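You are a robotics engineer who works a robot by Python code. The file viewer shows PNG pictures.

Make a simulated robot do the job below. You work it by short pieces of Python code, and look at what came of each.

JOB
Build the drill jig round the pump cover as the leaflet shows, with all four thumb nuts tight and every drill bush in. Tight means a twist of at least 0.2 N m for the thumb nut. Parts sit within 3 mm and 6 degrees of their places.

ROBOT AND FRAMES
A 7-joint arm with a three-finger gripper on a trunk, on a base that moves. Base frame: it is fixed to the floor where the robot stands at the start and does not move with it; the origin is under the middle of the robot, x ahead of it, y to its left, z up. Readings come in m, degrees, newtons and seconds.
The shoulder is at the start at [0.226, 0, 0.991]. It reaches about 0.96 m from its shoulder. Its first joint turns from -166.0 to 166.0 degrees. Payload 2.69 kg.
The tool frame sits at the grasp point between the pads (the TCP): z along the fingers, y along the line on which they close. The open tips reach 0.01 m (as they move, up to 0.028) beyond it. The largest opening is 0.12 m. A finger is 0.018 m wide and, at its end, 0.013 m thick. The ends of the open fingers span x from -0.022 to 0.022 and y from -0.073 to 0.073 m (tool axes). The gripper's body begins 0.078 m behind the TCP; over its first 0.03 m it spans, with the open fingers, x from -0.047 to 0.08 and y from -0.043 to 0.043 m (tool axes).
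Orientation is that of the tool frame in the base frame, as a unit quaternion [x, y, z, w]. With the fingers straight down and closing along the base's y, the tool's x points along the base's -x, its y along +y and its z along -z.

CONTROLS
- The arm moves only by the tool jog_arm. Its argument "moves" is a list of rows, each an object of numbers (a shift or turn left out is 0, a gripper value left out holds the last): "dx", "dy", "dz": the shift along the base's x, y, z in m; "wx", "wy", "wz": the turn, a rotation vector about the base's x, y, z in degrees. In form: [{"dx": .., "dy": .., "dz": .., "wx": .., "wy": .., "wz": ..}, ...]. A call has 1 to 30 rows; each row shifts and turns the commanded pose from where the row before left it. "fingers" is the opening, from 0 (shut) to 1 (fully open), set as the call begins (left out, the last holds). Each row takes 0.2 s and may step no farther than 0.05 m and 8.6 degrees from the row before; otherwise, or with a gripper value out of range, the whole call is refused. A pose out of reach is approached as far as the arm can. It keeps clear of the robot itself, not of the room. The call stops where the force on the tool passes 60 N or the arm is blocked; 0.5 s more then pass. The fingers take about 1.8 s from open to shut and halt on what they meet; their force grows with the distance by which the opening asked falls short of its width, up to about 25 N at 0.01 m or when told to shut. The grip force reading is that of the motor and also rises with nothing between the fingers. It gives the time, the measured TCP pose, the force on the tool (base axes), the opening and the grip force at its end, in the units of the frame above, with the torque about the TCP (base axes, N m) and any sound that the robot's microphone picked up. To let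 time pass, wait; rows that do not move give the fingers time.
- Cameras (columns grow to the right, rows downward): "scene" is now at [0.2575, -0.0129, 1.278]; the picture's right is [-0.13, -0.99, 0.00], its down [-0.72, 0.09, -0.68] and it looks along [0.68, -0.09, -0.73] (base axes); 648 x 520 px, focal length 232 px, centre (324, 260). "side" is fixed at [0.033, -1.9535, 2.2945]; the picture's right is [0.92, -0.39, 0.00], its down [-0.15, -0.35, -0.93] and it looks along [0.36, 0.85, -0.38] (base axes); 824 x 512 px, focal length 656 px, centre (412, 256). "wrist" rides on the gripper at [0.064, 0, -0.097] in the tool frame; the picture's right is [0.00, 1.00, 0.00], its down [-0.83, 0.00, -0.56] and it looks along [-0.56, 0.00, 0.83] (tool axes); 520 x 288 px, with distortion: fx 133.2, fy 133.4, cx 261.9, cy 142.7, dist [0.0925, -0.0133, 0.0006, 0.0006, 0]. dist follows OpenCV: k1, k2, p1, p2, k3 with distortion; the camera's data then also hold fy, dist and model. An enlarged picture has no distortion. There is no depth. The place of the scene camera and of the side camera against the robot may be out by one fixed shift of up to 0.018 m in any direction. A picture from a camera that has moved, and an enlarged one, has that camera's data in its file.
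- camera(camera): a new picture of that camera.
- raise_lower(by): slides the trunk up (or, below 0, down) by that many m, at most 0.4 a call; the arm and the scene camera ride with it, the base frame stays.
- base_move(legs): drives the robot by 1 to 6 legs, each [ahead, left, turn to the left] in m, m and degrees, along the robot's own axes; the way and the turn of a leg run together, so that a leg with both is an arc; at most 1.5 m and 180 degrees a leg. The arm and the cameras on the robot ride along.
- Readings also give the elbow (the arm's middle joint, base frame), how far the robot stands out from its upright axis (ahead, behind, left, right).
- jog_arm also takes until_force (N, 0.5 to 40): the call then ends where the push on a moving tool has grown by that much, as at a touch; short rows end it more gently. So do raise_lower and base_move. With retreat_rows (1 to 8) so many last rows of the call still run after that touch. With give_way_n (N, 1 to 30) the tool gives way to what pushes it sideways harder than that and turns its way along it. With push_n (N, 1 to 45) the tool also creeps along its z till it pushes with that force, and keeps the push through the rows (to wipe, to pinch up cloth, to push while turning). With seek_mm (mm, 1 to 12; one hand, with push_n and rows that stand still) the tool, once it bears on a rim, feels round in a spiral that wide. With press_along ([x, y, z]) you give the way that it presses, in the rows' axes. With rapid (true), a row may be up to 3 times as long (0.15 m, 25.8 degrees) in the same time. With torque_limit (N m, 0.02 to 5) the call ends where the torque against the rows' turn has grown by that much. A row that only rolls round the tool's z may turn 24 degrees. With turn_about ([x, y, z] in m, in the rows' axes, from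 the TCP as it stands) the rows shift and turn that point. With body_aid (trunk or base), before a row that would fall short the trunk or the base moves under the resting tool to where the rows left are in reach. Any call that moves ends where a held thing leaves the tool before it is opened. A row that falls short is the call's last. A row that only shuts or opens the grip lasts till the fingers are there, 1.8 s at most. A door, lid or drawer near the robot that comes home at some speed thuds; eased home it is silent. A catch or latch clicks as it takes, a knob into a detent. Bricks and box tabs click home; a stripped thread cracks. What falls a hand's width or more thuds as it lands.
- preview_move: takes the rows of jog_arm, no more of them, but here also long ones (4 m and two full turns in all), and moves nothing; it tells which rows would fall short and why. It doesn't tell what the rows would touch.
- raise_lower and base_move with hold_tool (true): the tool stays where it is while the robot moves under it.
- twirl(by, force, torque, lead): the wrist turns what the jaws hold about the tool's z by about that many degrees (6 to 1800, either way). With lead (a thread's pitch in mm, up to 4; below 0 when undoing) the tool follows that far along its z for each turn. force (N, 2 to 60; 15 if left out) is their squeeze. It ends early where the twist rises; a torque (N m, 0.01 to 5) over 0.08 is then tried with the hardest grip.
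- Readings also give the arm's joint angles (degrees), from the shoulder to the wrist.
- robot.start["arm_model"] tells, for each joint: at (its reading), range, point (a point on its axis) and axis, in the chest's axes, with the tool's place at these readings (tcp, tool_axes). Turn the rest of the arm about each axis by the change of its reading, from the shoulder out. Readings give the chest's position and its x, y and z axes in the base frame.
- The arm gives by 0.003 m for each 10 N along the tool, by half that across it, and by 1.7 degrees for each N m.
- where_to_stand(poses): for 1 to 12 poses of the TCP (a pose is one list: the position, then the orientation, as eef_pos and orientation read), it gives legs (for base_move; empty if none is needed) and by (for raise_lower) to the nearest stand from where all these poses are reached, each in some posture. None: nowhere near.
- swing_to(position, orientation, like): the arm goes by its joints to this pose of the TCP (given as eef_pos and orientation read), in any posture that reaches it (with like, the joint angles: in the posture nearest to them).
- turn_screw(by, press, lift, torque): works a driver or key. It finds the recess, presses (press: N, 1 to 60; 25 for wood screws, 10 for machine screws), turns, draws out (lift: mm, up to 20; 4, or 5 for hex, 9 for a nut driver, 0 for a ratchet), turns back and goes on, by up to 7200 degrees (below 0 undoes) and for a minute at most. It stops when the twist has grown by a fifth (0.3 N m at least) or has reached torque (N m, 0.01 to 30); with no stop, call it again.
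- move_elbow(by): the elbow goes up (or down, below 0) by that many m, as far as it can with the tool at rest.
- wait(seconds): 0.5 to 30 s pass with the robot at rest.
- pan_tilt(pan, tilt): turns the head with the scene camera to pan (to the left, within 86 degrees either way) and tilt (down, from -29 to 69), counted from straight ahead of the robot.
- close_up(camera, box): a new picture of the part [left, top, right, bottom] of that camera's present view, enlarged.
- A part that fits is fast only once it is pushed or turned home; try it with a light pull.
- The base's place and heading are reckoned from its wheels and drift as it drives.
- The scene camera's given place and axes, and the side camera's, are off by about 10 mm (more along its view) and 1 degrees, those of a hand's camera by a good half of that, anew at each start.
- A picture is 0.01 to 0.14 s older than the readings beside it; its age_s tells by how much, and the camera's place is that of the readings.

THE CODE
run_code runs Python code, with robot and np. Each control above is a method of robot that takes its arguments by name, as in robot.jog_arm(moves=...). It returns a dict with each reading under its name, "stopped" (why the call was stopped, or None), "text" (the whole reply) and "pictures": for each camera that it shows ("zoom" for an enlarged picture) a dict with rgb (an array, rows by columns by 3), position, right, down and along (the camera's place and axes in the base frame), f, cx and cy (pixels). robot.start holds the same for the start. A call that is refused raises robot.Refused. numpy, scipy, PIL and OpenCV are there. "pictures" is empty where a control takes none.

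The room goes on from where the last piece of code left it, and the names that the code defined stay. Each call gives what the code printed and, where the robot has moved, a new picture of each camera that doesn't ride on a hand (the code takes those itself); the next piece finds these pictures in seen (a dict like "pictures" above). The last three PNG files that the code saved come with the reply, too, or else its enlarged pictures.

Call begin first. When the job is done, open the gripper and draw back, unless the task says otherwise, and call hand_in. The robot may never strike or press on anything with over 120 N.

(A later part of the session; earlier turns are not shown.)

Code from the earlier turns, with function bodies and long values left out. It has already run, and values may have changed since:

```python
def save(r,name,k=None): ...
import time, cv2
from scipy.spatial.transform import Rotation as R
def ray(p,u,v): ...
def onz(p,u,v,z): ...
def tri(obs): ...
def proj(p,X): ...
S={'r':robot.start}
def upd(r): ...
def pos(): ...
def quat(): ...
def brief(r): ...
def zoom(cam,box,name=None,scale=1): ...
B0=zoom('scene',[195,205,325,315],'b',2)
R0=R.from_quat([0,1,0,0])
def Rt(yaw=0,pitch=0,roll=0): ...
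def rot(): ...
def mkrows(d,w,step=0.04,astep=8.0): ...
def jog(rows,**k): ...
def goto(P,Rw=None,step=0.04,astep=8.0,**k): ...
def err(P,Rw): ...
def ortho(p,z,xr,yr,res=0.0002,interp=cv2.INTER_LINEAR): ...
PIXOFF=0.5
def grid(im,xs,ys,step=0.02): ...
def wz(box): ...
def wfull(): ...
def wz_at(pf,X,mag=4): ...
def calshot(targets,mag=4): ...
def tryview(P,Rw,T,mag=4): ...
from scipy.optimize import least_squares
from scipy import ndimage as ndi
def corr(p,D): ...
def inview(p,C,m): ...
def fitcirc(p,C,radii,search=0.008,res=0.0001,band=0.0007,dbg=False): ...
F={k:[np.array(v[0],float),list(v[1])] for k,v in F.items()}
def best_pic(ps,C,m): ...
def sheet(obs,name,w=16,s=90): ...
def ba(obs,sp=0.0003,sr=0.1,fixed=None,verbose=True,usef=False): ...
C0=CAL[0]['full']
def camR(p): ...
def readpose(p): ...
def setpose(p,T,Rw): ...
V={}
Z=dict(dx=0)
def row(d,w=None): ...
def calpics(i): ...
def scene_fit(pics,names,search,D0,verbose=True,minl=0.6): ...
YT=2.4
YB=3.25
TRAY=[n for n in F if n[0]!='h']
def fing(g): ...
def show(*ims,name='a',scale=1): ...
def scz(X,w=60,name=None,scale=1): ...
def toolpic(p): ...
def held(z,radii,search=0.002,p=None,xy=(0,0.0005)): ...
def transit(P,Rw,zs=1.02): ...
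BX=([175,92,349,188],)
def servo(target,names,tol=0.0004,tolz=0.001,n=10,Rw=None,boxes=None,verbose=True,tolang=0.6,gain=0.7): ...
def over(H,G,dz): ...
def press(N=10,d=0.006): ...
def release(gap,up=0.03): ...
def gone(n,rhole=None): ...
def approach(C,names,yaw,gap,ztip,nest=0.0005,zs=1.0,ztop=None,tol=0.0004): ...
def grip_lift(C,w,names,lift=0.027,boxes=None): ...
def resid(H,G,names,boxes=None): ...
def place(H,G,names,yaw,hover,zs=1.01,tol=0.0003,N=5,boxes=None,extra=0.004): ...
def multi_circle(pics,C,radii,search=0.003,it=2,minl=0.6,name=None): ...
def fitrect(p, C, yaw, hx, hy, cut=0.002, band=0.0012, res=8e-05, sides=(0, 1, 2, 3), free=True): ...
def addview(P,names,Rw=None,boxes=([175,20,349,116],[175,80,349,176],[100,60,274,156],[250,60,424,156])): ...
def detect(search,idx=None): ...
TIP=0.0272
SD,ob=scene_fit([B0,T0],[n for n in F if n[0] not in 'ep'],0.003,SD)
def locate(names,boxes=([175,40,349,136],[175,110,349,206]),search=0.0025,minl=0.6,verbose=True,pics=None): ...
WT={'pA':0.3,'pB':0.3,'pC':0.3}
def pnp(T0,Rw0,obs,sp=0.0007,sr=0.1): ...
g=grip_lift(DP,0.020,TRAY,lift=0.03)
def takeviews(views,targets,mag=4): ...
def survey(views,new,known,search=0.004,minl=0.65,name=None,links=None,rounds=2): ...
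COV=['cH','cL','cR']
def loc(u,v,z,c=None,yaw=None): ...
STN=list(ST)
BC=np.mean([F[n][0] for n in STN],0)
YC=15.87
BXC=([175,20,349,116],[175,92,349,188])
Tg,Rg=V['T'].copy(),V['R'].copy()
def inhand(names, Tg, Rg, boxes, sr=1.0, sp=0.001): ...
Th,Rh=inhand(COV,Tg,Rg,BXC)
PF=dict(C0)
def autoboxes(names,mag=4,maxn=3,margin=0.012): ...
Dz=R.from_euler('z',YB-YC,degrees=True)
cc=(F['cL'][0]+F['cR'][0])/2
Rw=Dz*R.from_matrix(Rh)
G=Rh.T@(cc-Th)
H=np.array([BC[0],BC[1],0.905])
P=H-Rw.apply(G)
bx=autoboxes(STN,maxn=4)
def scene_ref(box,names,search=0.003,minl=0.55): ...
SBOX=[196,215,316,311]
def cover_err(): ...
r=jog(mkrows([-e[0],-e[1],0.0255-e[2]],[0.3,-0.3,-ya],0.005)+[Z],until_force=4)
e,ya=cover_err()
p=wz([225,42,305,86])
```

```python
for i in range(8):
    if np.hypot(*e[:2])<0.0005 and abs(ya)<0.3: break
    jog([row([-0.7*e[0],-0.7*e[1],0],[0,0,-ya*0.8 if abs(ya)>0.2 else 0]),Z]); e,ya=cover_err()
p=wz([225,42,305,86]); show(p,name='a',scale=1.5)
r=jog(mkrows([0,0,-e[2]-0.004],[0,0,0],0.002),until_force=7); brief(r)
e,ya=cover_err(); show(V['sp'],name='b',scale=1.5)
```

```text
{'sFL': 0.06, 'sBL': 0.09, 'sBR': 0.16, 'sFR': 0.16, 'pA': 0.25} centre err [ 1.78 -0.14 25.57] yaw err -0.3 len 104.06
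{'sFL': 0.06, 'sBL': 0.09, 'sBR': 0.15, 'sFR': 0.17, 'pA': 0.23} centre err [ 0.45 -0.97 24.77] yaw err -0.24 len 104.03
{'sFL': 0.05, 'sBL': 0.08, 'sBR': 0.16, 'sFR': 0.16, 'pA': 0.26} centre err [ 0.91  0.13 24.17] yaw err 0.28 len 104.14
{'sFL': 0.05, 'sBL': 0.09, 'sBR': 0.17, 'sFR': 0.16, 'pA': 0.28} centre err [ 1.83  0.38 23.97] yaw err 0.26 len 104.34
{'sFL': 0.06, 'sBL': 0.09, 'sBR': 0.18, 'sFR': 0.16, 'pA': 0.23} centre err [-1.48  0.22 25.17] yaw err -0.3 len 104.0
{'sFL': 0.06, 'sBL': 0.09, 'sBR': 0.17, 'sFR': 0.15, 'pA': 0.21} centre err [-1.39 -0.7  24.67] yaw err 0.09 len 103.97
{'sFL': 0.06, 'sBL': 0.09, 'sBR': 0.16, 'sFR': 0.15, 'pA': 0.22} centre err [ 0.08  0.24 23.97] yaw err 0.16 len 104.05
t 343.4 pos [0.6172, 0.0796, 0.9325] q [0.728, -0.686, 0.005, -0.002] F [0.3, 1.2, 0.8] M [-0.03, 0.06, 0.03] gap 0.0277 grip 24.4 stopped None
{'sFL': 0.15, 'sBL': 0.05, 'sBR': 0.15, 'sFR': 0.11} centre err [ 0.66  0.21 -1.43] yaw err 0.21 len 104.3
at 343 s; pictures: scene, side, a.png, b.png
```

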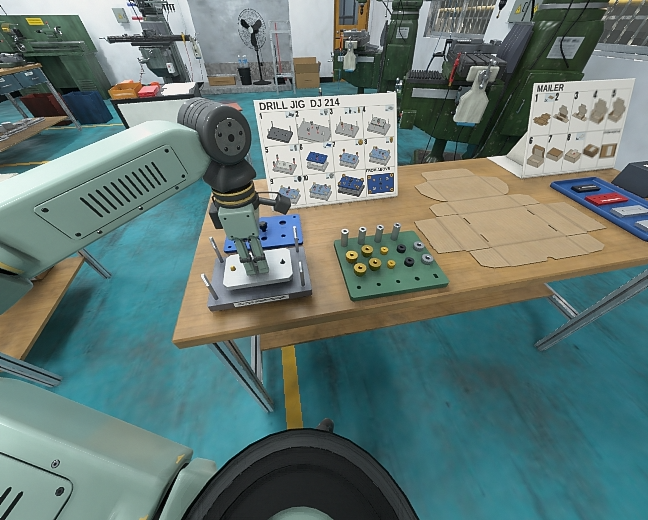

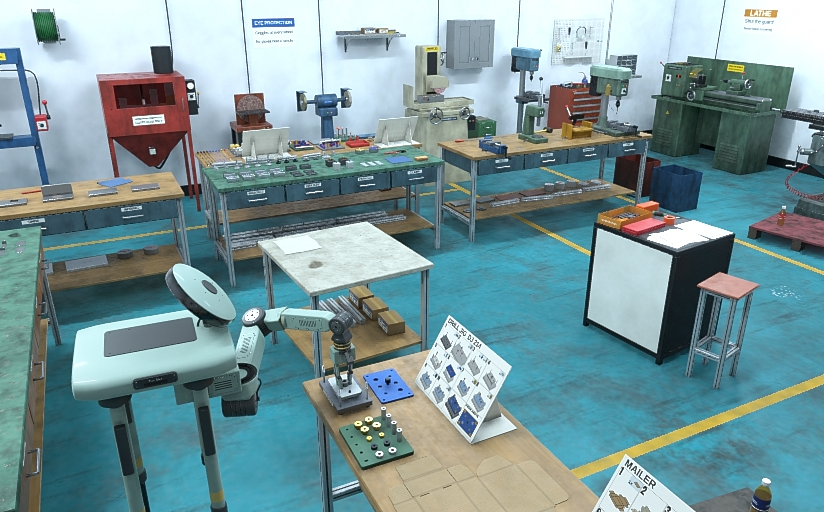

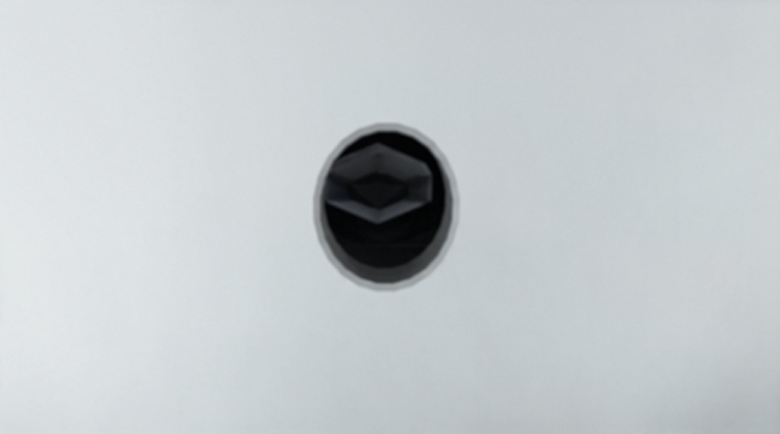

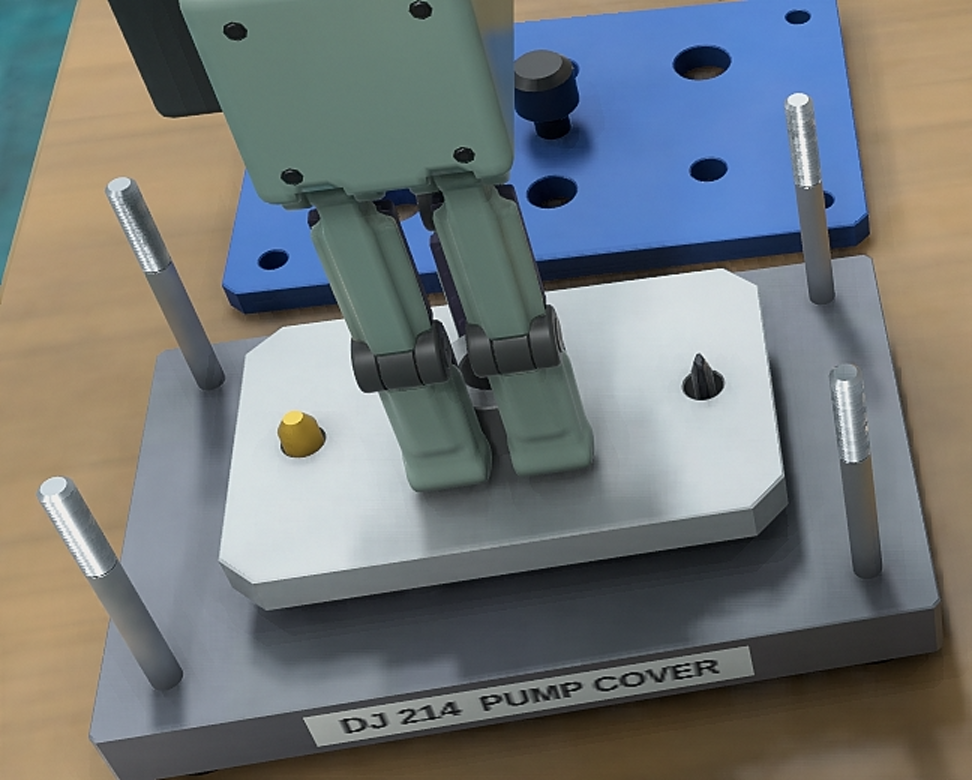

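```python
press(8); release(0.042,0.1)
Bc=corr(B0,SD)
PH={'qFL':((361,394),0.0046),'qBL':((402,167),0.0046),'qBR':((974,111),0.0046),'qsL':((516,199),0.0053),'qsR':((869,289),0.0053),'qlL':((501,328),0.009),'qlR':((862,164),0.009),'qmF':((687,315),0.007)}
for n,(uv,rr) in PH.items(): F[n]=[onz(Bc,uv[0]/2,uv[1]/2,0.861),[rr]]
PC=(F['qFL'][0]+F['qBR'][0])/2
F['qFR']=[2*PC-F['qBL'][0],[0.0046]]; F['qmB']=[2*PC-F['qmF'][0],[0.007]]
PL=[n for n in F if n[0]=='q']
for n in PL:
    o=fitcirc(Bc,F[n][0],F[n][1],0.002,band=0.001); print(n,F[n][0],o['r']*2000 if o else None,o['inl'] if o else None)
    if o and o['inl']>0.7: F[n][1]=list(o['r'])
F['kH']=[np.array([BC[0],BC[1],0.923]),list(F['cH'][1])]
jog([Z],fingers=fing(0.11))
tg=[F[n][0] for n in PL+STN+['kH','pR']]
VP=takeviews([([0.66,0.08,1.04],Rt(0)),([0.74,0.08,1.02],Rt(0)),([0.70,0.03,1.03],Rt(90)),([0.70,0.14,1.03],Rt(90)),([0.75,0.08,1.03],Rt(170)),([0.64,0.08,1.03],Rt(170))],tg,mag=4)
ob=survey(VP,PL+['kH'],STN+['pR'],search=0.003,name='a')
```

```text
stopped: stopped in row 5: the force on the tool changed by as much as was asked; the commanded pose now lies on the row's line, as far along as the tool got
qFL [0.7388 0.1684 0.861 ] [9.0478] 0.6805555555555556
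qBL [0.843  0.1708 0.861 ] [9.0122] 0.7083333333333334
qBR [ 0.8476 -0.005   0.861 ] [8.7954] 0.8055555555555556
qsL [0.8218 0.1345 0.861 ] [12.1794] 0.8333333333333334
qsR [0.7644 0.0292 0.861 ] [12.2738] 0.8333333333333334
qlL [0.7617 0.133  0.861 ] [20.2119] 0.8472222222222222
qlR [0.8247 0.0305 0.861 ] [20.1726] 0.7638888888888888
qmF [0.7601 0.0809 0.861 ] [16.1765] 0.9027777777777778
qFR [ 0.7435 -0.0074  0.861 ] [8.2498] 0.4722222222222222
qmB [0.8264 0.0825 0.861 ] [14.1894] 0.2638888888888889
qFL [738.42 168.38 860.42] [8.93] [0.03, 0.04, 0.06, 0.05, 0.03, 0.04]
qBL [842.42 170.76 860.35] [8.72] [0.02, 0.07, 0.04, 0.05, 0.04]
qBR [846.25  -5.25 860.25] [8.85] [0.04, 0.02, 0.07, 0.05]
qsL [821.13 134.2  860.35] [12.25] [0.06, 0.02, 0.03, 0.02, 0.02]
qsR [763.45  28.91 860.1 ] [12.32] [0.03, 0.01, 0.03, 0.02]
qlL [761.18 132.89 860.09] [20.37] [0.03, 0.02, 0.06, 0.01, 0.04]
qlR [823.46  30.26 860.09] [20.28] [0.0, 0.01, 0.05, 0.05]
qmF [759.26  80.82 860.1 ] [16.42] [0.07, 0.02, 0.06, 0.03, 0.06]
qFR [742.26  -7.55 860.15] [8.87] [0.04, 0.02, 0.06, 0.03]
qmB [825.32  82.32 860.05] [16.33] [0.04, 0.03, 0.03, 0.03, 0.03]
kH [618.82  78.68 922.4 ] [29.25 15.91] [0.04, 0.05, 0.06, 0.21, 0.06]
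sFL [561.61 163.65 954.8 ] [5.57] [0.08, 0.06]
sBL [665.44 169.55 954.8 ] [5.56] [0.08, 0.02, 0.05, 0.04, 0.04, 0.07]
sBR [675.42  -6.17 954.8 ] [5.57] [0.03, 0.02, 0.03, 0.03]
sFR [571.59 -12.06 954.8 ] [5.59] [0.02, 0.06]
pR [615.34 130.69 913.98] [5.08] [0.13, 0.16, 0.13, 0.32, 0.23]
at 363 s; pictures: scene, side, a.png
```

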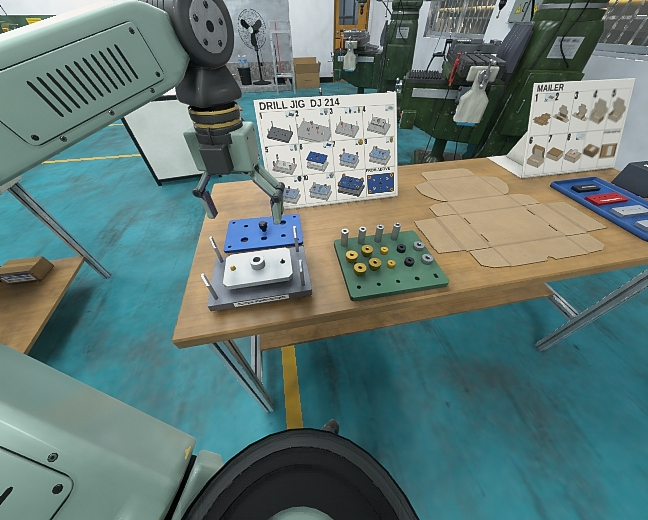

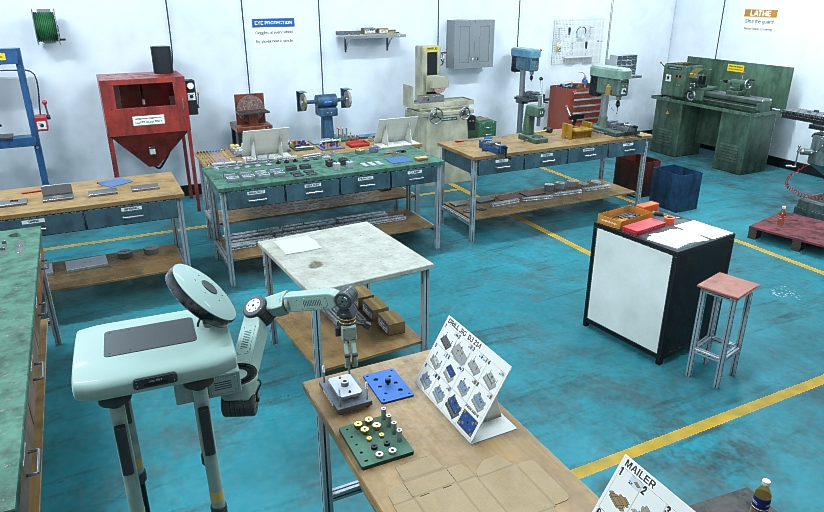

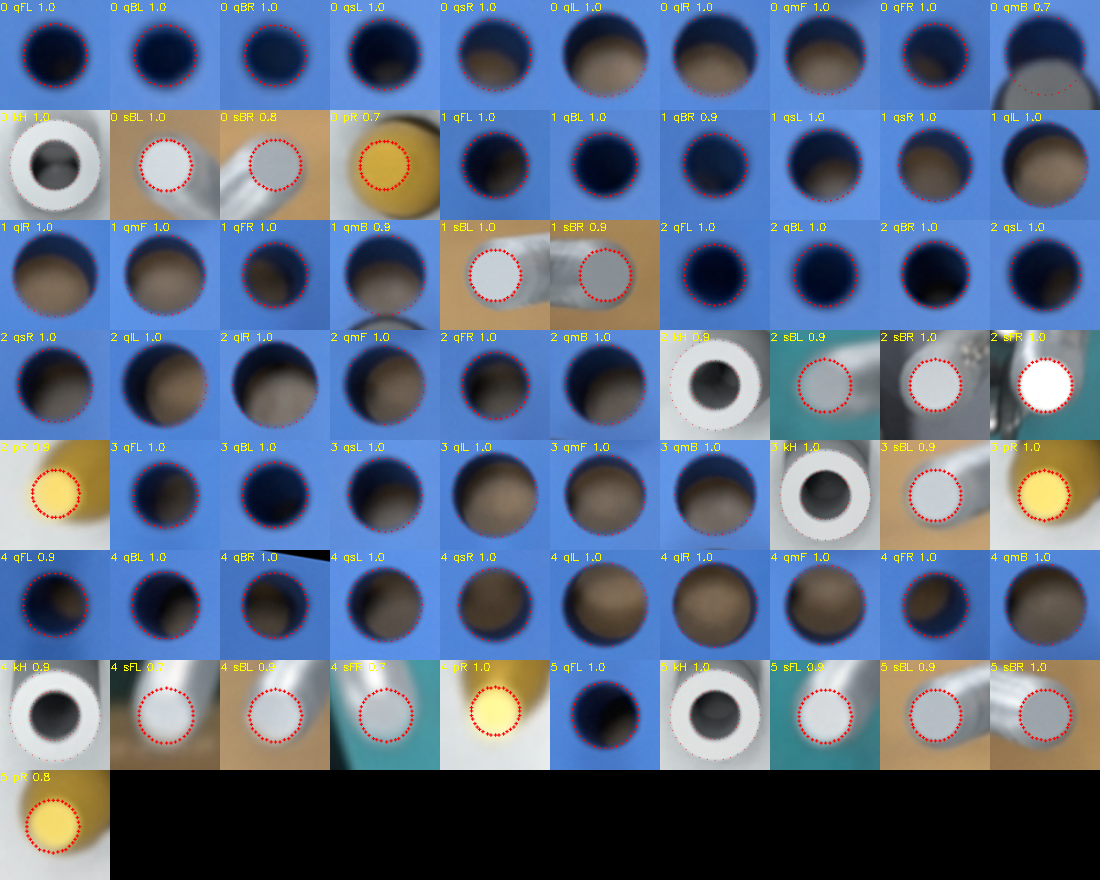

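```python
ob=survey(VP,['pR'],STN+PL+['kH'],search=0.001,rounds=1) if False else None
F['pR'][0]=F['pR'][0]+[0.0002,0,0]; WT['pR']=0.5
JIG=STN+['kH','pR']+PL
goto([0.66,0.0,1.04],Rt(YT))
jog([Z],fingers=fing(0.04))
C=F['sp1'][0].copy()
e=approach(C,TRAY,YT,0.028,C[2]-0.02,nest=0.0003,zs=1.02,tol=0.0004)
show(V['ps'][0],name='b',scale=2)
assert e is not None and np.hypot(*e[:2])<0.0008
g=grip_lift(C,0.018,TRAY,lift=0.03); gone('sp1')
p=wz([218,100,305,148+0]); p=wz([200,95,324,164]); o=held(g[2],F['sp1'][1],p=p)
show(p,name='a',scale=2); show(o['im'],name='c')
```

```text
servo [ -1.   -1.2 -18.8]/3 [-0.4  0.4 -0. ]/2 w [ 0.05  0.53 -0.19] ['sp1', 'sp2']
servo [-0.8 -0.7 -1.5]/2 [ 0.3  0.2 -1.3]/2 [-0.7  0.5 -0.4]/2 [-0.7  0.4 -0.4]/2 [ 0.2 -0.9 -0.4]/2 [ 0.2 -0.7 -0.3]/2 [ 0.4  0.4 -1.6]/2 [ 0.2 -0.8 -0.5]/2 [0.4 0.4 0.4]/2 [0.4 0.3 0.5]/2 [-0.7  0.5  0.5]/2 w [ 0.12  0.51 -0.18] ['sp1', 'sp2']
Traceback (most recent call last):
  File "code48", line 9, in <module>
    assert e is not None and np.hypot(*e[:2])<0.0008
           ^^^^^^^^^^^^^^^^^^^^^^^^^^^^^^^^^^^^^^^^^
AssertionError
at 380 s; pictures: scene, side, b.png
```

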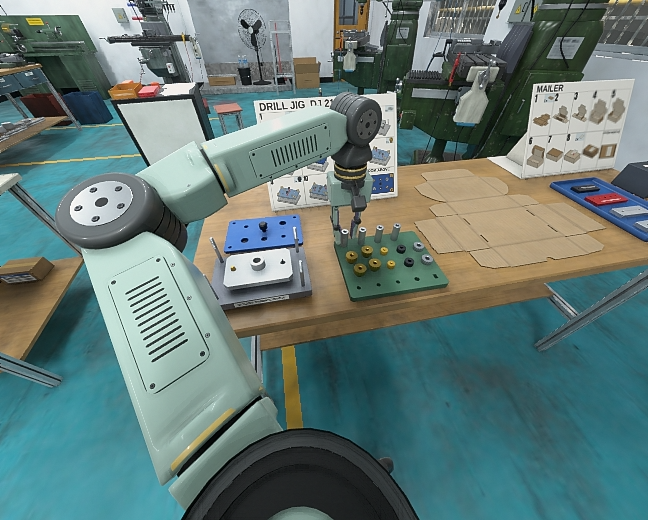

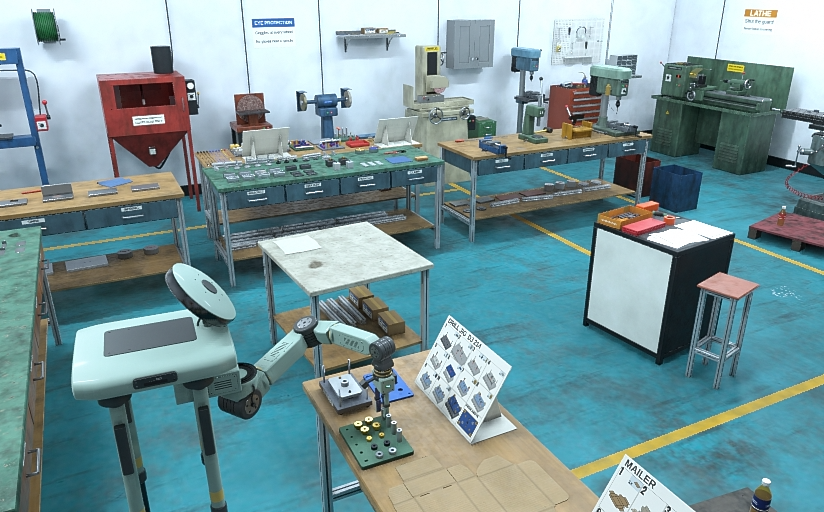

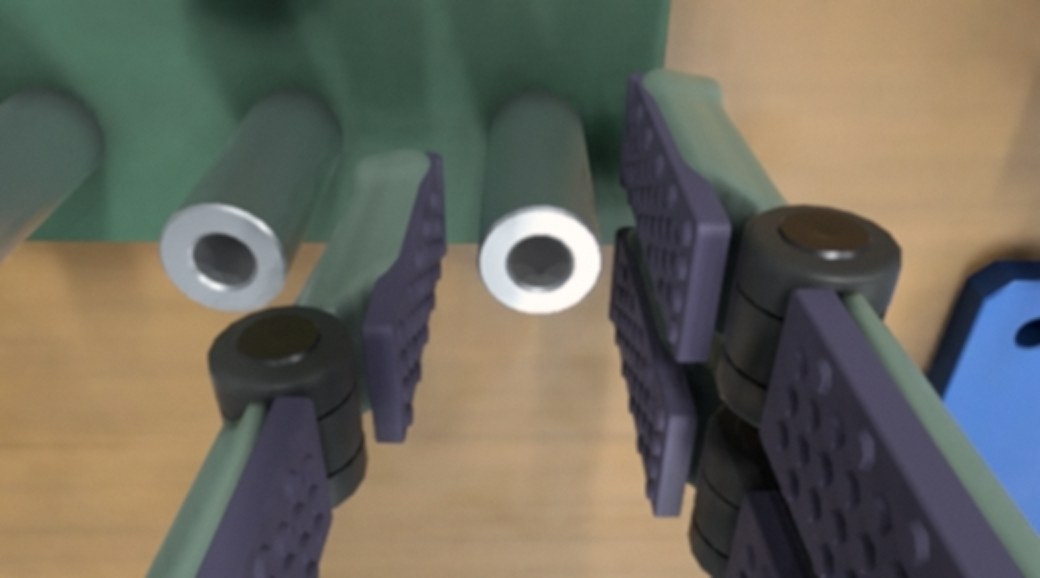

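```python
rng=np.random.default_rng(0)
def servo(target,names,tol=0.0004,tolz=0.001,n=22,Rw=None,boxes=None,verbose=True,tolang=0.45,gain=0.7):
    out=[]
    for i in range(n+1):
        bx=boxes() if callable(boxes) else (boxes or BX)
        T,Rm=locate(names,boxes=bx,verbose=False)
        tg=target(Rm) if callable(target) else np.asarray(target)
        e=tg-T; w=np.zeros(3) if Rw is None else (Rw*R.from_matrix(Rm).inv()).as_rotvec(degrees=True)
        out.append('%s/%d'%((e*1000).round(1),len(V['obs'])))
        if len(V['obs'])==0: print('no features',out); return None
        k=1+max(0,i-8)*0.06
        if np.hypot(*e[:2])<tol*k and abs(e[2])<tolz*k and np.abs(w).max()<tolang*k or i==n:
            if verbose: print('servo',len(out),' '.join(out[-3:]),'w',w.round(2),[o['n'] for o in V['obs']])
            return e
        if abs(e[2])<tolz*0.6: e[2]=0
        w=np.where(np.abs(w)<tolang*0.8,0,w*0.8)
        if i>=4 and i%3==1: w=w+rng.normal(0,0.06,3)
        jog(mkrows(np.where(np.abs(e)<0.003,gain,1)*e,w,0.01,3)+[Z])
xy=C-Rt(YT).apply([0,0.0003,0])
e=servo([xy[0],xy[1],C[2]-0.02+TIP],TRAY,Rw=Rt(YT),tol=0.0004,tolang=0.35)
assert e is not None and np.hypot(*e[:2])<0.0008
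g=grip_lift(C,0.018,TRAY,lift=0.03); gone('sp1')
p=wz([200,95,324,164]); o=held(g[2],F['sp1'][1],p=p)
show(p,name='a',scale=2); show(o['im'],name='c')
```

```text
servo 3 [-0.7  0.5  0.5]/2 [0.5 0.4 0.6]/2 [ 0.3 -0.2  0.9]/2 w [ 0.06  0.02 -0.15] ['sp1', 'sp2']
t 382.9 pos [0.6979, -0.1267, 0.9187] q [-0.021, 1.0, -0.002, -0.001] F [0.8, -0.3, -0.5] M [-0.01, 0.04, 0.0] gap 0.016 grip 22.8 stopped None
part top in tool [-0.2442  0.1402  6.4446]
t 385.5 pos [0.6988, -0.125, 0.9501] q [-0.021, 1.0, -0.001, -0.001] F [-0.2, 0.5, -0.5] M [0.0, 0.01, -0.01] gap 0.016 grip 22.7 stopped None
held [-0.5821  0.183   6.4446] [17.2358  9.7998] 0.88 0.72
at 386 s; pictures: scene, side, a.png, c.png
```

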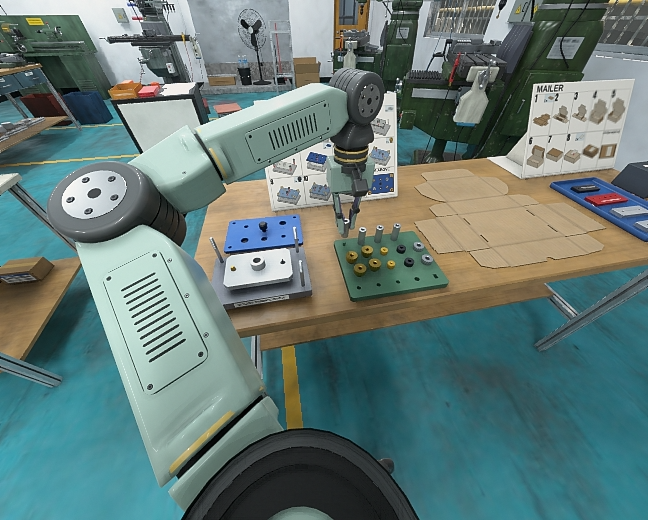

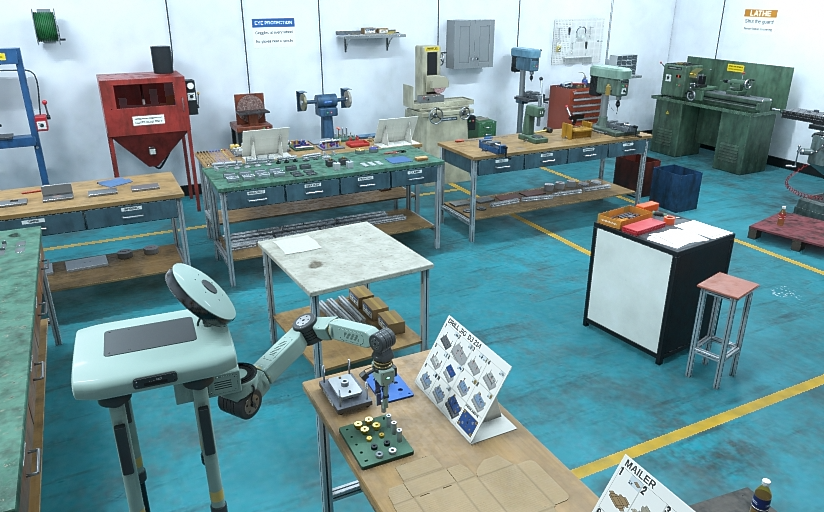

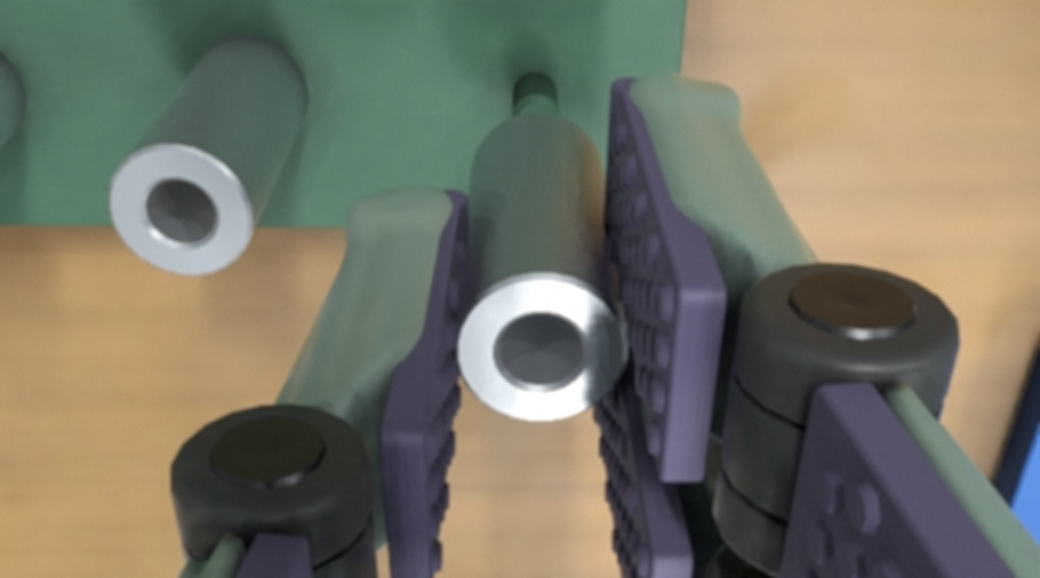

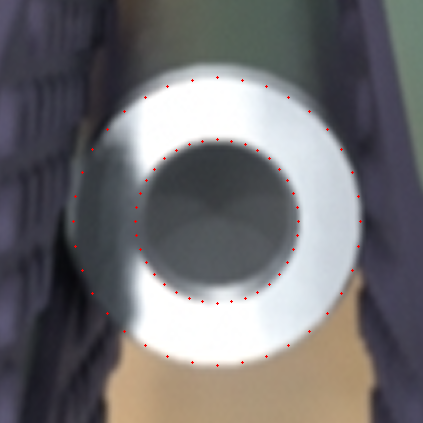

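```python
def arc_near(p,z,r,xy,span=60,band=0.0015):
    # fit a circle of known radius (tool frame) from its camera-side arc only
    pt=toolpic(p); f=cv2.GaussianBlur(p['rgb'].astype(np.float32),(0,0),0.8); c=np.array(xy,float)
    for it in range(2):
        pts=[]; t=np.arange(-band,band,0.00004)
        for a in np.radians(np.linspace(-span,span,25)):
            Q=np.c_[c[0]+(r+t)*np.cos(a),c[1]+(r+t)*np.sin(a),np.full(len(t),z)]; uv=(proj(pt,Q)-PIXOFF).astype(np.float32)
            v=cv2.remap(f,uv[None,:,0],uv[None,:,1],cv2.INTER_CUBIC)[0]; g=ndi.gaussian_filter1d(np.linalg.norm(np.gradient(v,axis=0),axis=1),3); pts.append(Q[g.argmax(),:2])
        pts=np.array(pts); s=least_squares(lambda c:(np.linalg.norm(pts-c,axis=1)-r)/0.0001,c,loss='cauchy',x_scale=0.001); c=s.x; band=0.0007
    print('arc',c*1000,'inl',(np.abs(s.fun)<2).mean()); return c
cb=arc_near(p,g[2]+0.0457,0.009,o['X'][:2])
G=np.array([cb[0],cb[1],g[2]+0.0462])
def ab(names,maxn=3,mag=3): return lambda: autoboxes(names,mag,maxn)
H=F['sBL'][0].copy(); Rw=Rt(YB); P=H-Rw.apply(G)
transit(P+[0,0,0.022],Rw,1.035)
BXS=([175,15,349,111],[110,90,284,186],[240,90,414,186])
e=servo(over(H,G,0.015),JIG,Rw=Rw,tol=0.0008,tolz=0.002,boxes=BXS); print(V['e']*1000)
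e=servo(over(H,G,0.003),JIG,Rw=Rw,tol=0.0004,boxes=BXS); print(V['e']*1000)
show(wfull(),name='a',scale=2); zs=scz(H,60,'c',1.5)
```

```text
arc [-0.4463  0.4045] inl 0.92
servo 2 [-0.9  0.4 -9.4]/10 [0.3 0.1 0.6]/9 w [-0.19 -0.08 -0.2 ] ['sBR', 'kH', 'pR', 'qBL', 'qBR', 'qsR', 'qlR', 'qmF', 'qFR']
[0.0268 0.1126 0.1208 0.0404 0.1375 0.0465 0.0388 0.0333 0.0659]
servo 5 [ 0.3  0.3 -0.1]/7 [ 0.1 -0.8 -0.7]/7 [0.4 0.1 0.2]/7 w [-0.21 -0.12 -0.19] ['pR', 'qBL', 'qBR', 'qsR', 'qlR', 'qmF', 'qFR']
[0.2082 0.0486 0.0418 0.0464 0.0221 0.0151 0.0491]
at 393 s; pictures: scene, side, a.png, c.png
```

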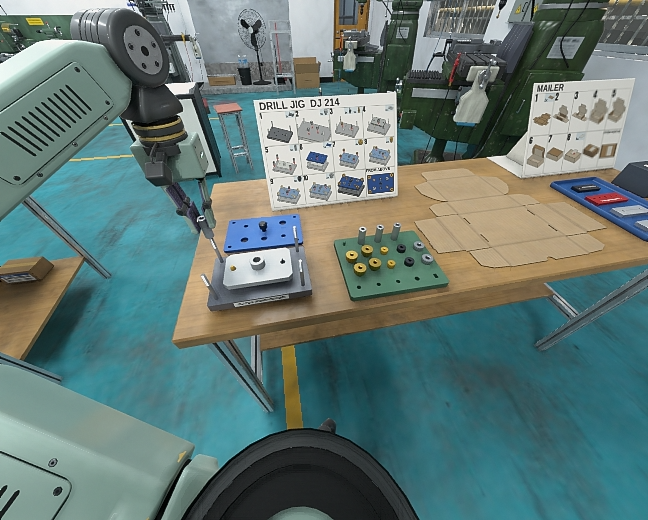

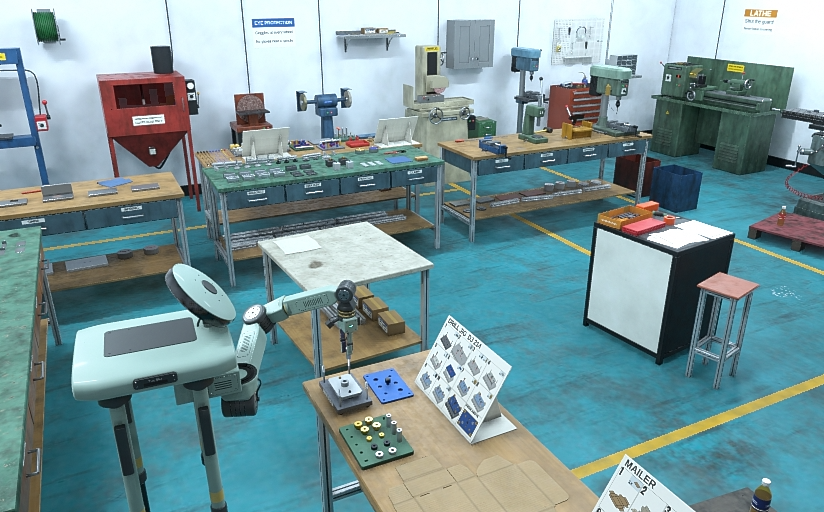

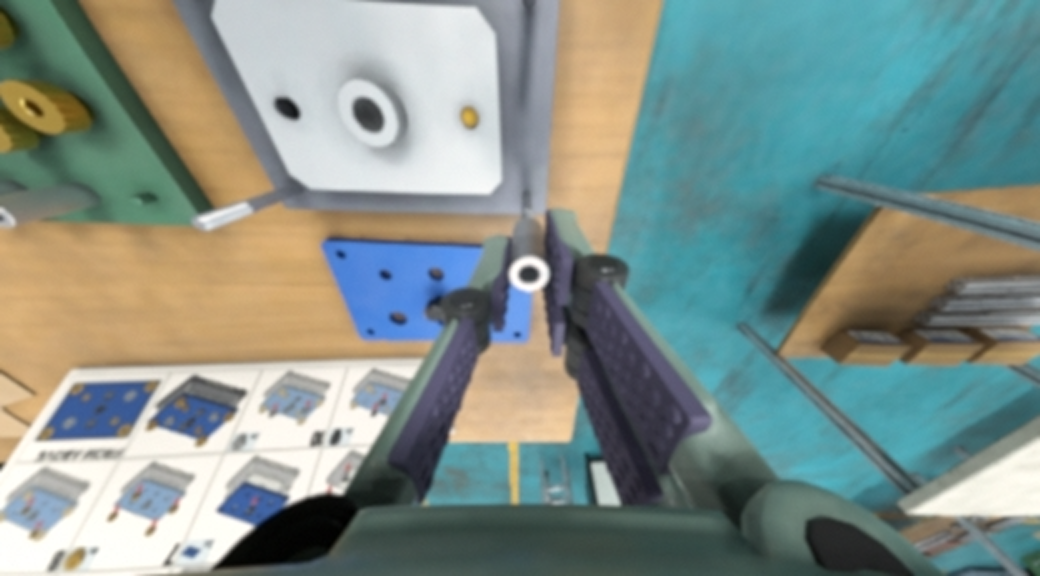

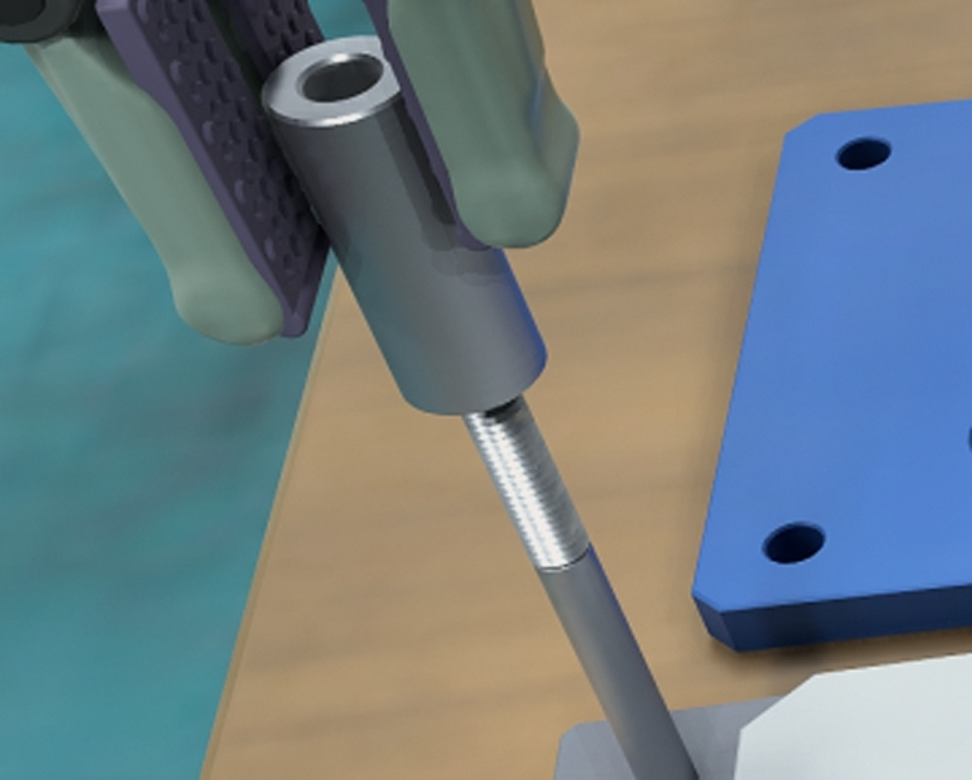

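```python
def slide(total,N=6,step=0.003):
    rows=mkrows([0,0,-total],[0,0,0],step)
    for i in range(0,len(rows),30):
        r=jog(rows[i:i+30],until_force=N)
        if r['stopped']: break
    brief(r); return r
Hb=np.array([H[0],H[1],0.8805])
r=slide(0.02); resid(Hb,G,JIG,BXS)
if not r['stopped']:
    r=slide(0.062); resid(Hb,G,JIG,BXS)
zs=scz(H-[0,0,0.03],70,'c',1.5)
```

```text
t 394.3 pos [0.6651, 0.1694, 0.9908] q [-0.03, 1.0, 0.002, -0.001] F [1.1, -0.4, -0.5] M [0.02, 0.02, -0.01] gap 0.016 grip 22.8 stopped None
part-hole mm [ 0.13 -0.37 56.65] ['pR', 'qBL', 'qBR', 'qsR', 'qlR', 'qmF', 'qFR']
stopped: stopped in row 21: the force on the tool changed by as much as was asked; the commanded pose now lies on the row's line, as far along as the tool got
t 399.1 pos [0.6642, 0.1681, 0.9323] q [-0.03, 1.0, 0.001, 0.0] F [0.4, 0.8, 0.4] M [-0.03, -0.01, 0.0] gap 0.016 grip 22.9 stopped stopped in row 21: the force on the tool changed by as much as was asked; the commanded pose now lies on the row's line, as far along as the tool got
part-hole mm [ 0.16 -0.32 -0.82] ['sBL', 'pR', 'qFL', 'qsR', 'qmF', 'qFR']
at 399 s; pictures: scene, side, c.png
```

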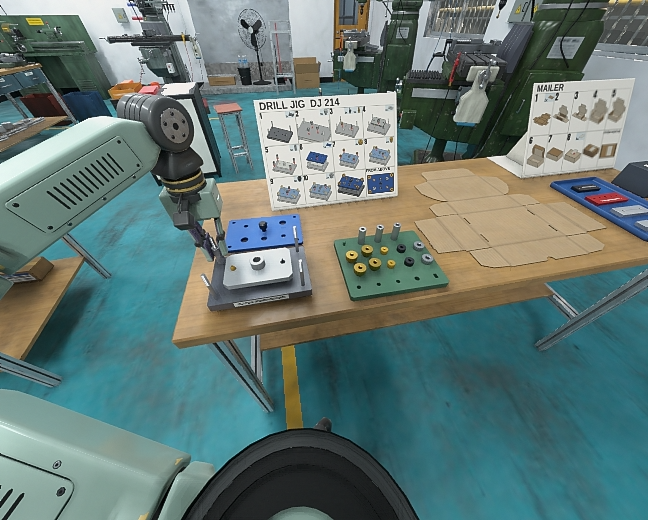

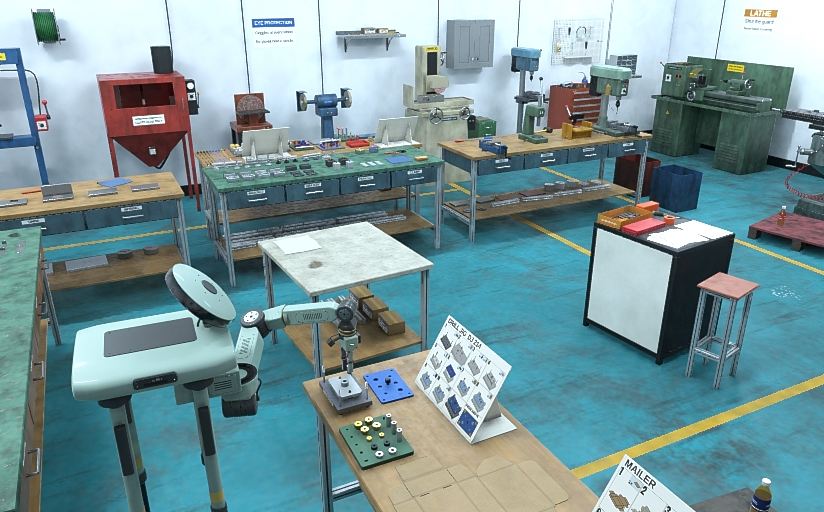

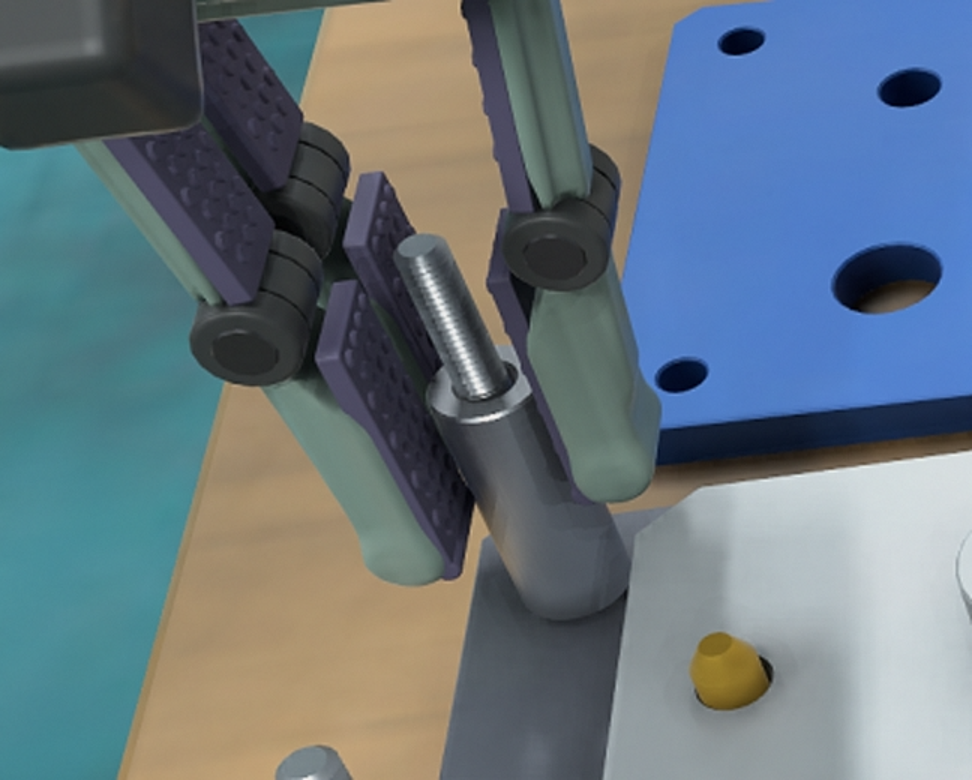

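```python
def do_spacer(sp,st,boxes=BXS):
    global G,H,Hb
    C=F[sp][0].copy()
    e=approach(C,TRAY,YT,0.028,C[2]-0.017,nest=0.0003,zs=1.02,tol=0.0004)
    assert e is not None and np.hypot(*e[:2])<0.0008
    g=grip_lift(C,0.018,TRAY,lift=0.035); gone(sp)
    p=wz([200,95,324,164]); o=held(g[2],F[sp][1],p=p); cb=arc_near(p,g[2]+0.0457,0.009,o['X'][:2])
    assert np.linalg.norm(cb-o['X'][:2])<0.0012
    G=np.array([cb[0],cb[1],g[2]+0.0462])
    H=F[st][0].copy(); Rw=Rt(YB); P=H-Rw.apply(G)
    transit(P+[0,0,0.02],Rw,1.035)
    e=servo(over(H,G,0.012),JIG,Rw=Rw,tol=0.0008,tolz=0.002,boxes=boxes)
    e=servo(over(H,G,0.003),JIG,Rw=Rw,tol=0.0004,boxes=boxes); print(V['e']*1000)
    assert e is not None and np.hypot(*e[:2])<0.0008 and len(V['obs'])>1
    Hb=np.array([H[0],H[1],0.8805])
    r=slide(0.02); e=resid(Hb,G,JIG,boxes)
    if not r['stopped']:
        r=slide(0.062); e=resid(Hb,G,JIG,boxes)
    return e
release(0.027,0.08)
e=do_spacer('sp2','sBR',([175,15,349,111],[110,90,284,186],[240,90,414,186],[280,20,454,116]))
zs=scz(H-[0,0,0.03],70,'c',1.5)
```

```text
servo 4 [0.1 1.8 0.9]/2 [-1.1  0.2  0.9]/2 [-0.   0.1  0.8]/2 w [ 0.08 -0.02  0.18] ['sp2', 'sp3']
servo 7 [-0.5  0.4  0.9]/2 [-0.6  0.3  0. ]/2 [-0.1 -0.2 -0.1]/2 w [0.2  0.05 0.27] ['sp2', 'sp3']
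t 414.9 pos [0.6992, -0.1711, 0.9215] q [-0.018, 1.0, -0.001, 0.0] F [0.6, -0.9, -0.8] M [0.0, 0.03, 0.0] gap 0.016 grip 20.6 stopped None
part top in tool [ 0.211   0.0853 10.3172]
t 417.7 pos [0.6995, -0.1703, 0.9573] q [-0.018, 1.0, -0.001, 0.0] F [-0.1, -0.2, 0.6] M [0.01, -0.02, -0.01] gap 0.016 grip 20.3 stopped None
held [-0.6257  0.2222 10.3172] [17.8088  8.7459] 0.74 0.68
arc [-0.3635  0.346 ] inl 0.92
servo 2 [ 1.1  1.3 -7.3]/7 [-0.3 -0.6 -1.3]/7 w [ 0.26 -0.04 -0.23] ['sBL', 'sBR', 'kH', 'pR', 'qFL', 'qBR', 'qlL']
servo 3 [ -0.3  -0.5 -10.2]/8 [-0.1 -0.6  0.9]/6 [ 0.   0.3 -0.2]/6 w [ 0.27  0.03 -0.21] ['sBL', 'kH', 'pR', 'qFL', 'qBR', 'qlL']
[0.0769 0.0173 0.2051 0.0269 0.028  0.0448]
t 424.3 pos [0.6747, -0.0071, 0.995] q [-0.03, 1.0, -0.002, 0.001] F [-0.2, 0.8, -0.4] M [0.01, 0.0, 0.0] gap 0.016 grip 19.5 stopped None
part-hole mm [ 0.26 -0.51 56.51] ['kH', 'pR', 'qFL', 'qBR', 'qlL']
stopped: stopped in row 21: the force on the tool changed by as much as was asked; the commanded pose now lies on the row's line, as far along as the tool got
t 429.1 pos [0.6741, -0.006, 0.9367] q [-0.03, 1.0, -0.002, 0.001] F [0.7, 1.3, 0.5] M [0.02, 0.0, 0.01] gap 0.016 grip 20.2 stopped stopped in row 21: the force on the tool changed by as much as was asked; the commanded pose now lies on the row's line, as far along as the tool got
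part-hole mm [-0.12 -0.55 -0.97] ['sBR', 'kH', 'qFL', 'qlL', 'qFR']
at 429 s; pictures: scene, side, c.png
```

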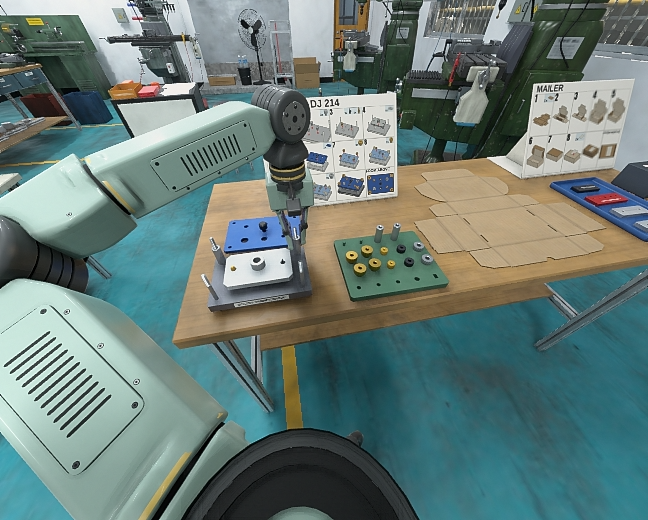

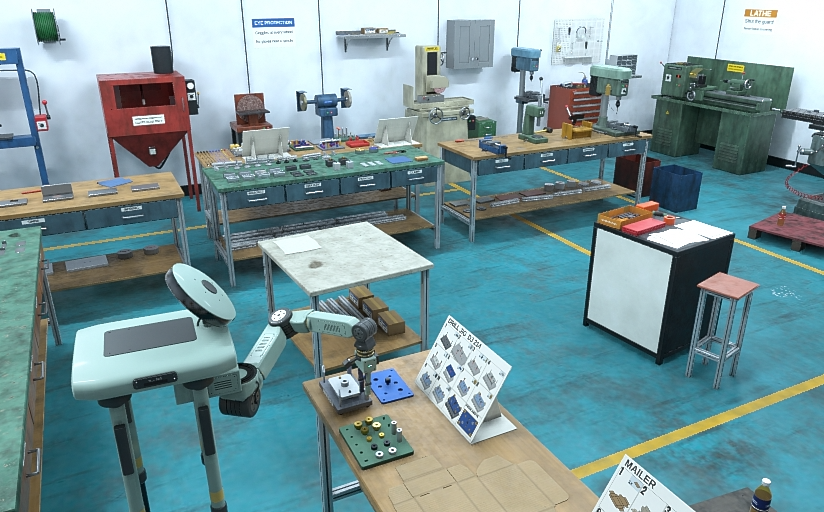

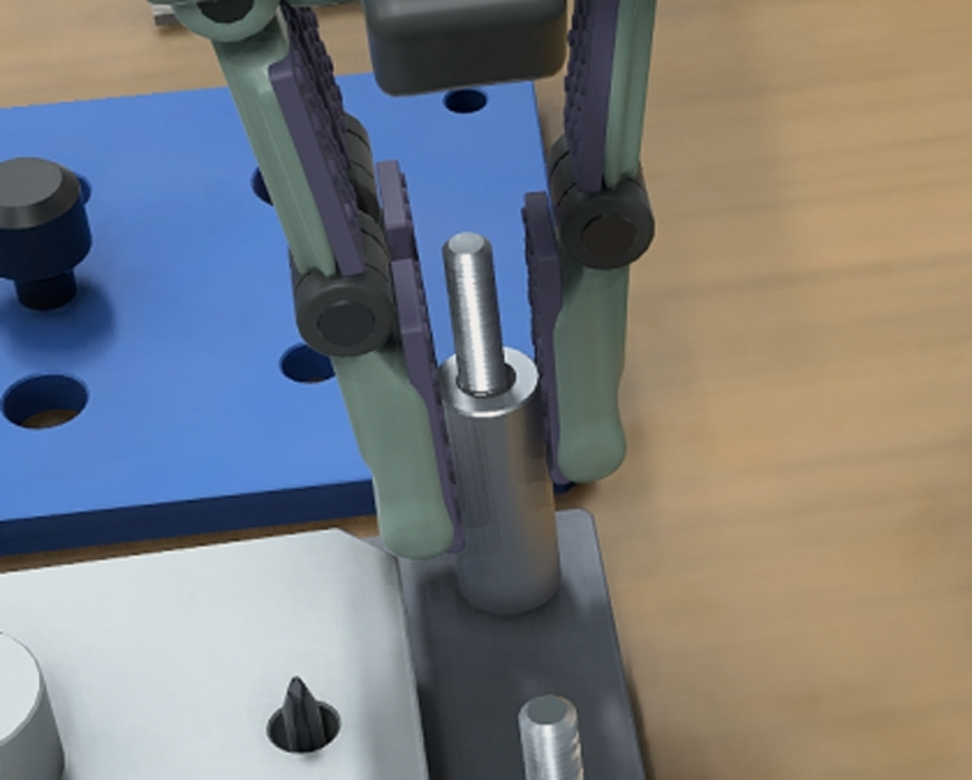

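```python
release(0.027,0.08)
e=do_spacer('sp3','sFL',([60,90,234,186],[130,100,304,196],[175,140,349,236]))
zs=scz(H-[0,0,0.03],70,'c',1.5)
```

```text
servo 3 [ -0.2   2.1 -18.8]/2 [1.4 0.4 0.2]/2 [ 0.2 -0.7 -0. ]/2 w [ 0.13 -0.08 -0.18] ['sp3', 'sp4']
servo 2 [-1.3 -0.9 -2.4]/2 [ 0.1  0.2 -0.2]/2 w [ 0.04 -0.08 -0.26] ['sp3', 'sp4']
t 440.8 pos [0.7014, -0.2159, 0.9229] q [-0.022, 1.0, 0.0, -0.001] F [0.0, 0.5, -0.2] M [-0.06, -0.01, 0.02] gap 0.0159 grip 22.4 stopped None
part top in tool [-0.6527  0.2429 10.673 ]
t 443.6 pos [0.701, -0.2154, 0.9587] q [-0.022, 1.0, 0.0, -0.002] F [0.6, -0.1, -0.9] M [-0.02, 0.01, 0.01] gap 0.0159 grip 23.0 stopped None
held [-0.2468  0.2361 10.673 ] [17.8934  8.7888] 0.72 0.65
arc [-0.4308  0.3026] inl 1.0
servo 3 [-2.6 -0.8 -8.1]/9 [-1.4  0.4  0.9]/10 [-0.6 -0.2  1.5]/10 w [-0.33  0.21 -0.24] ['sBL', 'sBR', 'sFR', 'kH', 'qFL', 'qBL', 'qBR', 'qsL', 'qsR', 'qFR']
servo 10 [-0.7 -0.1  0.3]/10 [-0.7 -0.1  0.3]/10 [ 0.3 -0.2 -0.5]/10 w [-0.3   0.19 -0.24] ['sBL', 'sBR', 'sFR', 'kH', 'qBL', 'qBR', 'qsL', 'qsR', 'qlL', 'qFR']
[0.0661 0.0165 0.1862 0.2314 0.0537 0.0725 0.0562 0.0296 0.1828 0.0927]
t 455.6 pos [0.5603, 0.1628, 0.9945] q [-0.03, 1.0, 0.003, 0.003] F [0.0, 0.3, -1.4] M [-0.05, 0.01, 0.0] gap 0.0159 grip 22.3 stopped None
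part-hole mm [ 0.31  0.68 57.3 ] ['sBL', 'sBR', 'sFR', 'kH', 'qBL', 'qBR', 'qsL', 'qsR', 'qlL', 'qFR']
stopped: stopped in row 21: the force on the tool changed by as much as was asked; the commanded pose now lies on the row's line, as far along as the tool got
t 460.5 pos [0.5605, 0.1625, 0.9359] q [-0.03, 1.0, 0.003, 0.003] F [-0.3, 0.2, 0.0] M [-0.01, -0.01, -0.02] gap 0.0159 grip 22.2 stopped stopped in row 21: the force on the tool changed by as much as was asked; the commanded pose now lies on the row's line, as far along as the tool got
part-hole mm [-0.01 -0.31 -0.63] ['sFL', 'sBL', 'kH', 'qBL', 'qsL', 'qsR', 'qlL', 'qFR']
at 461 s; pictures: scene, side, c.png
```

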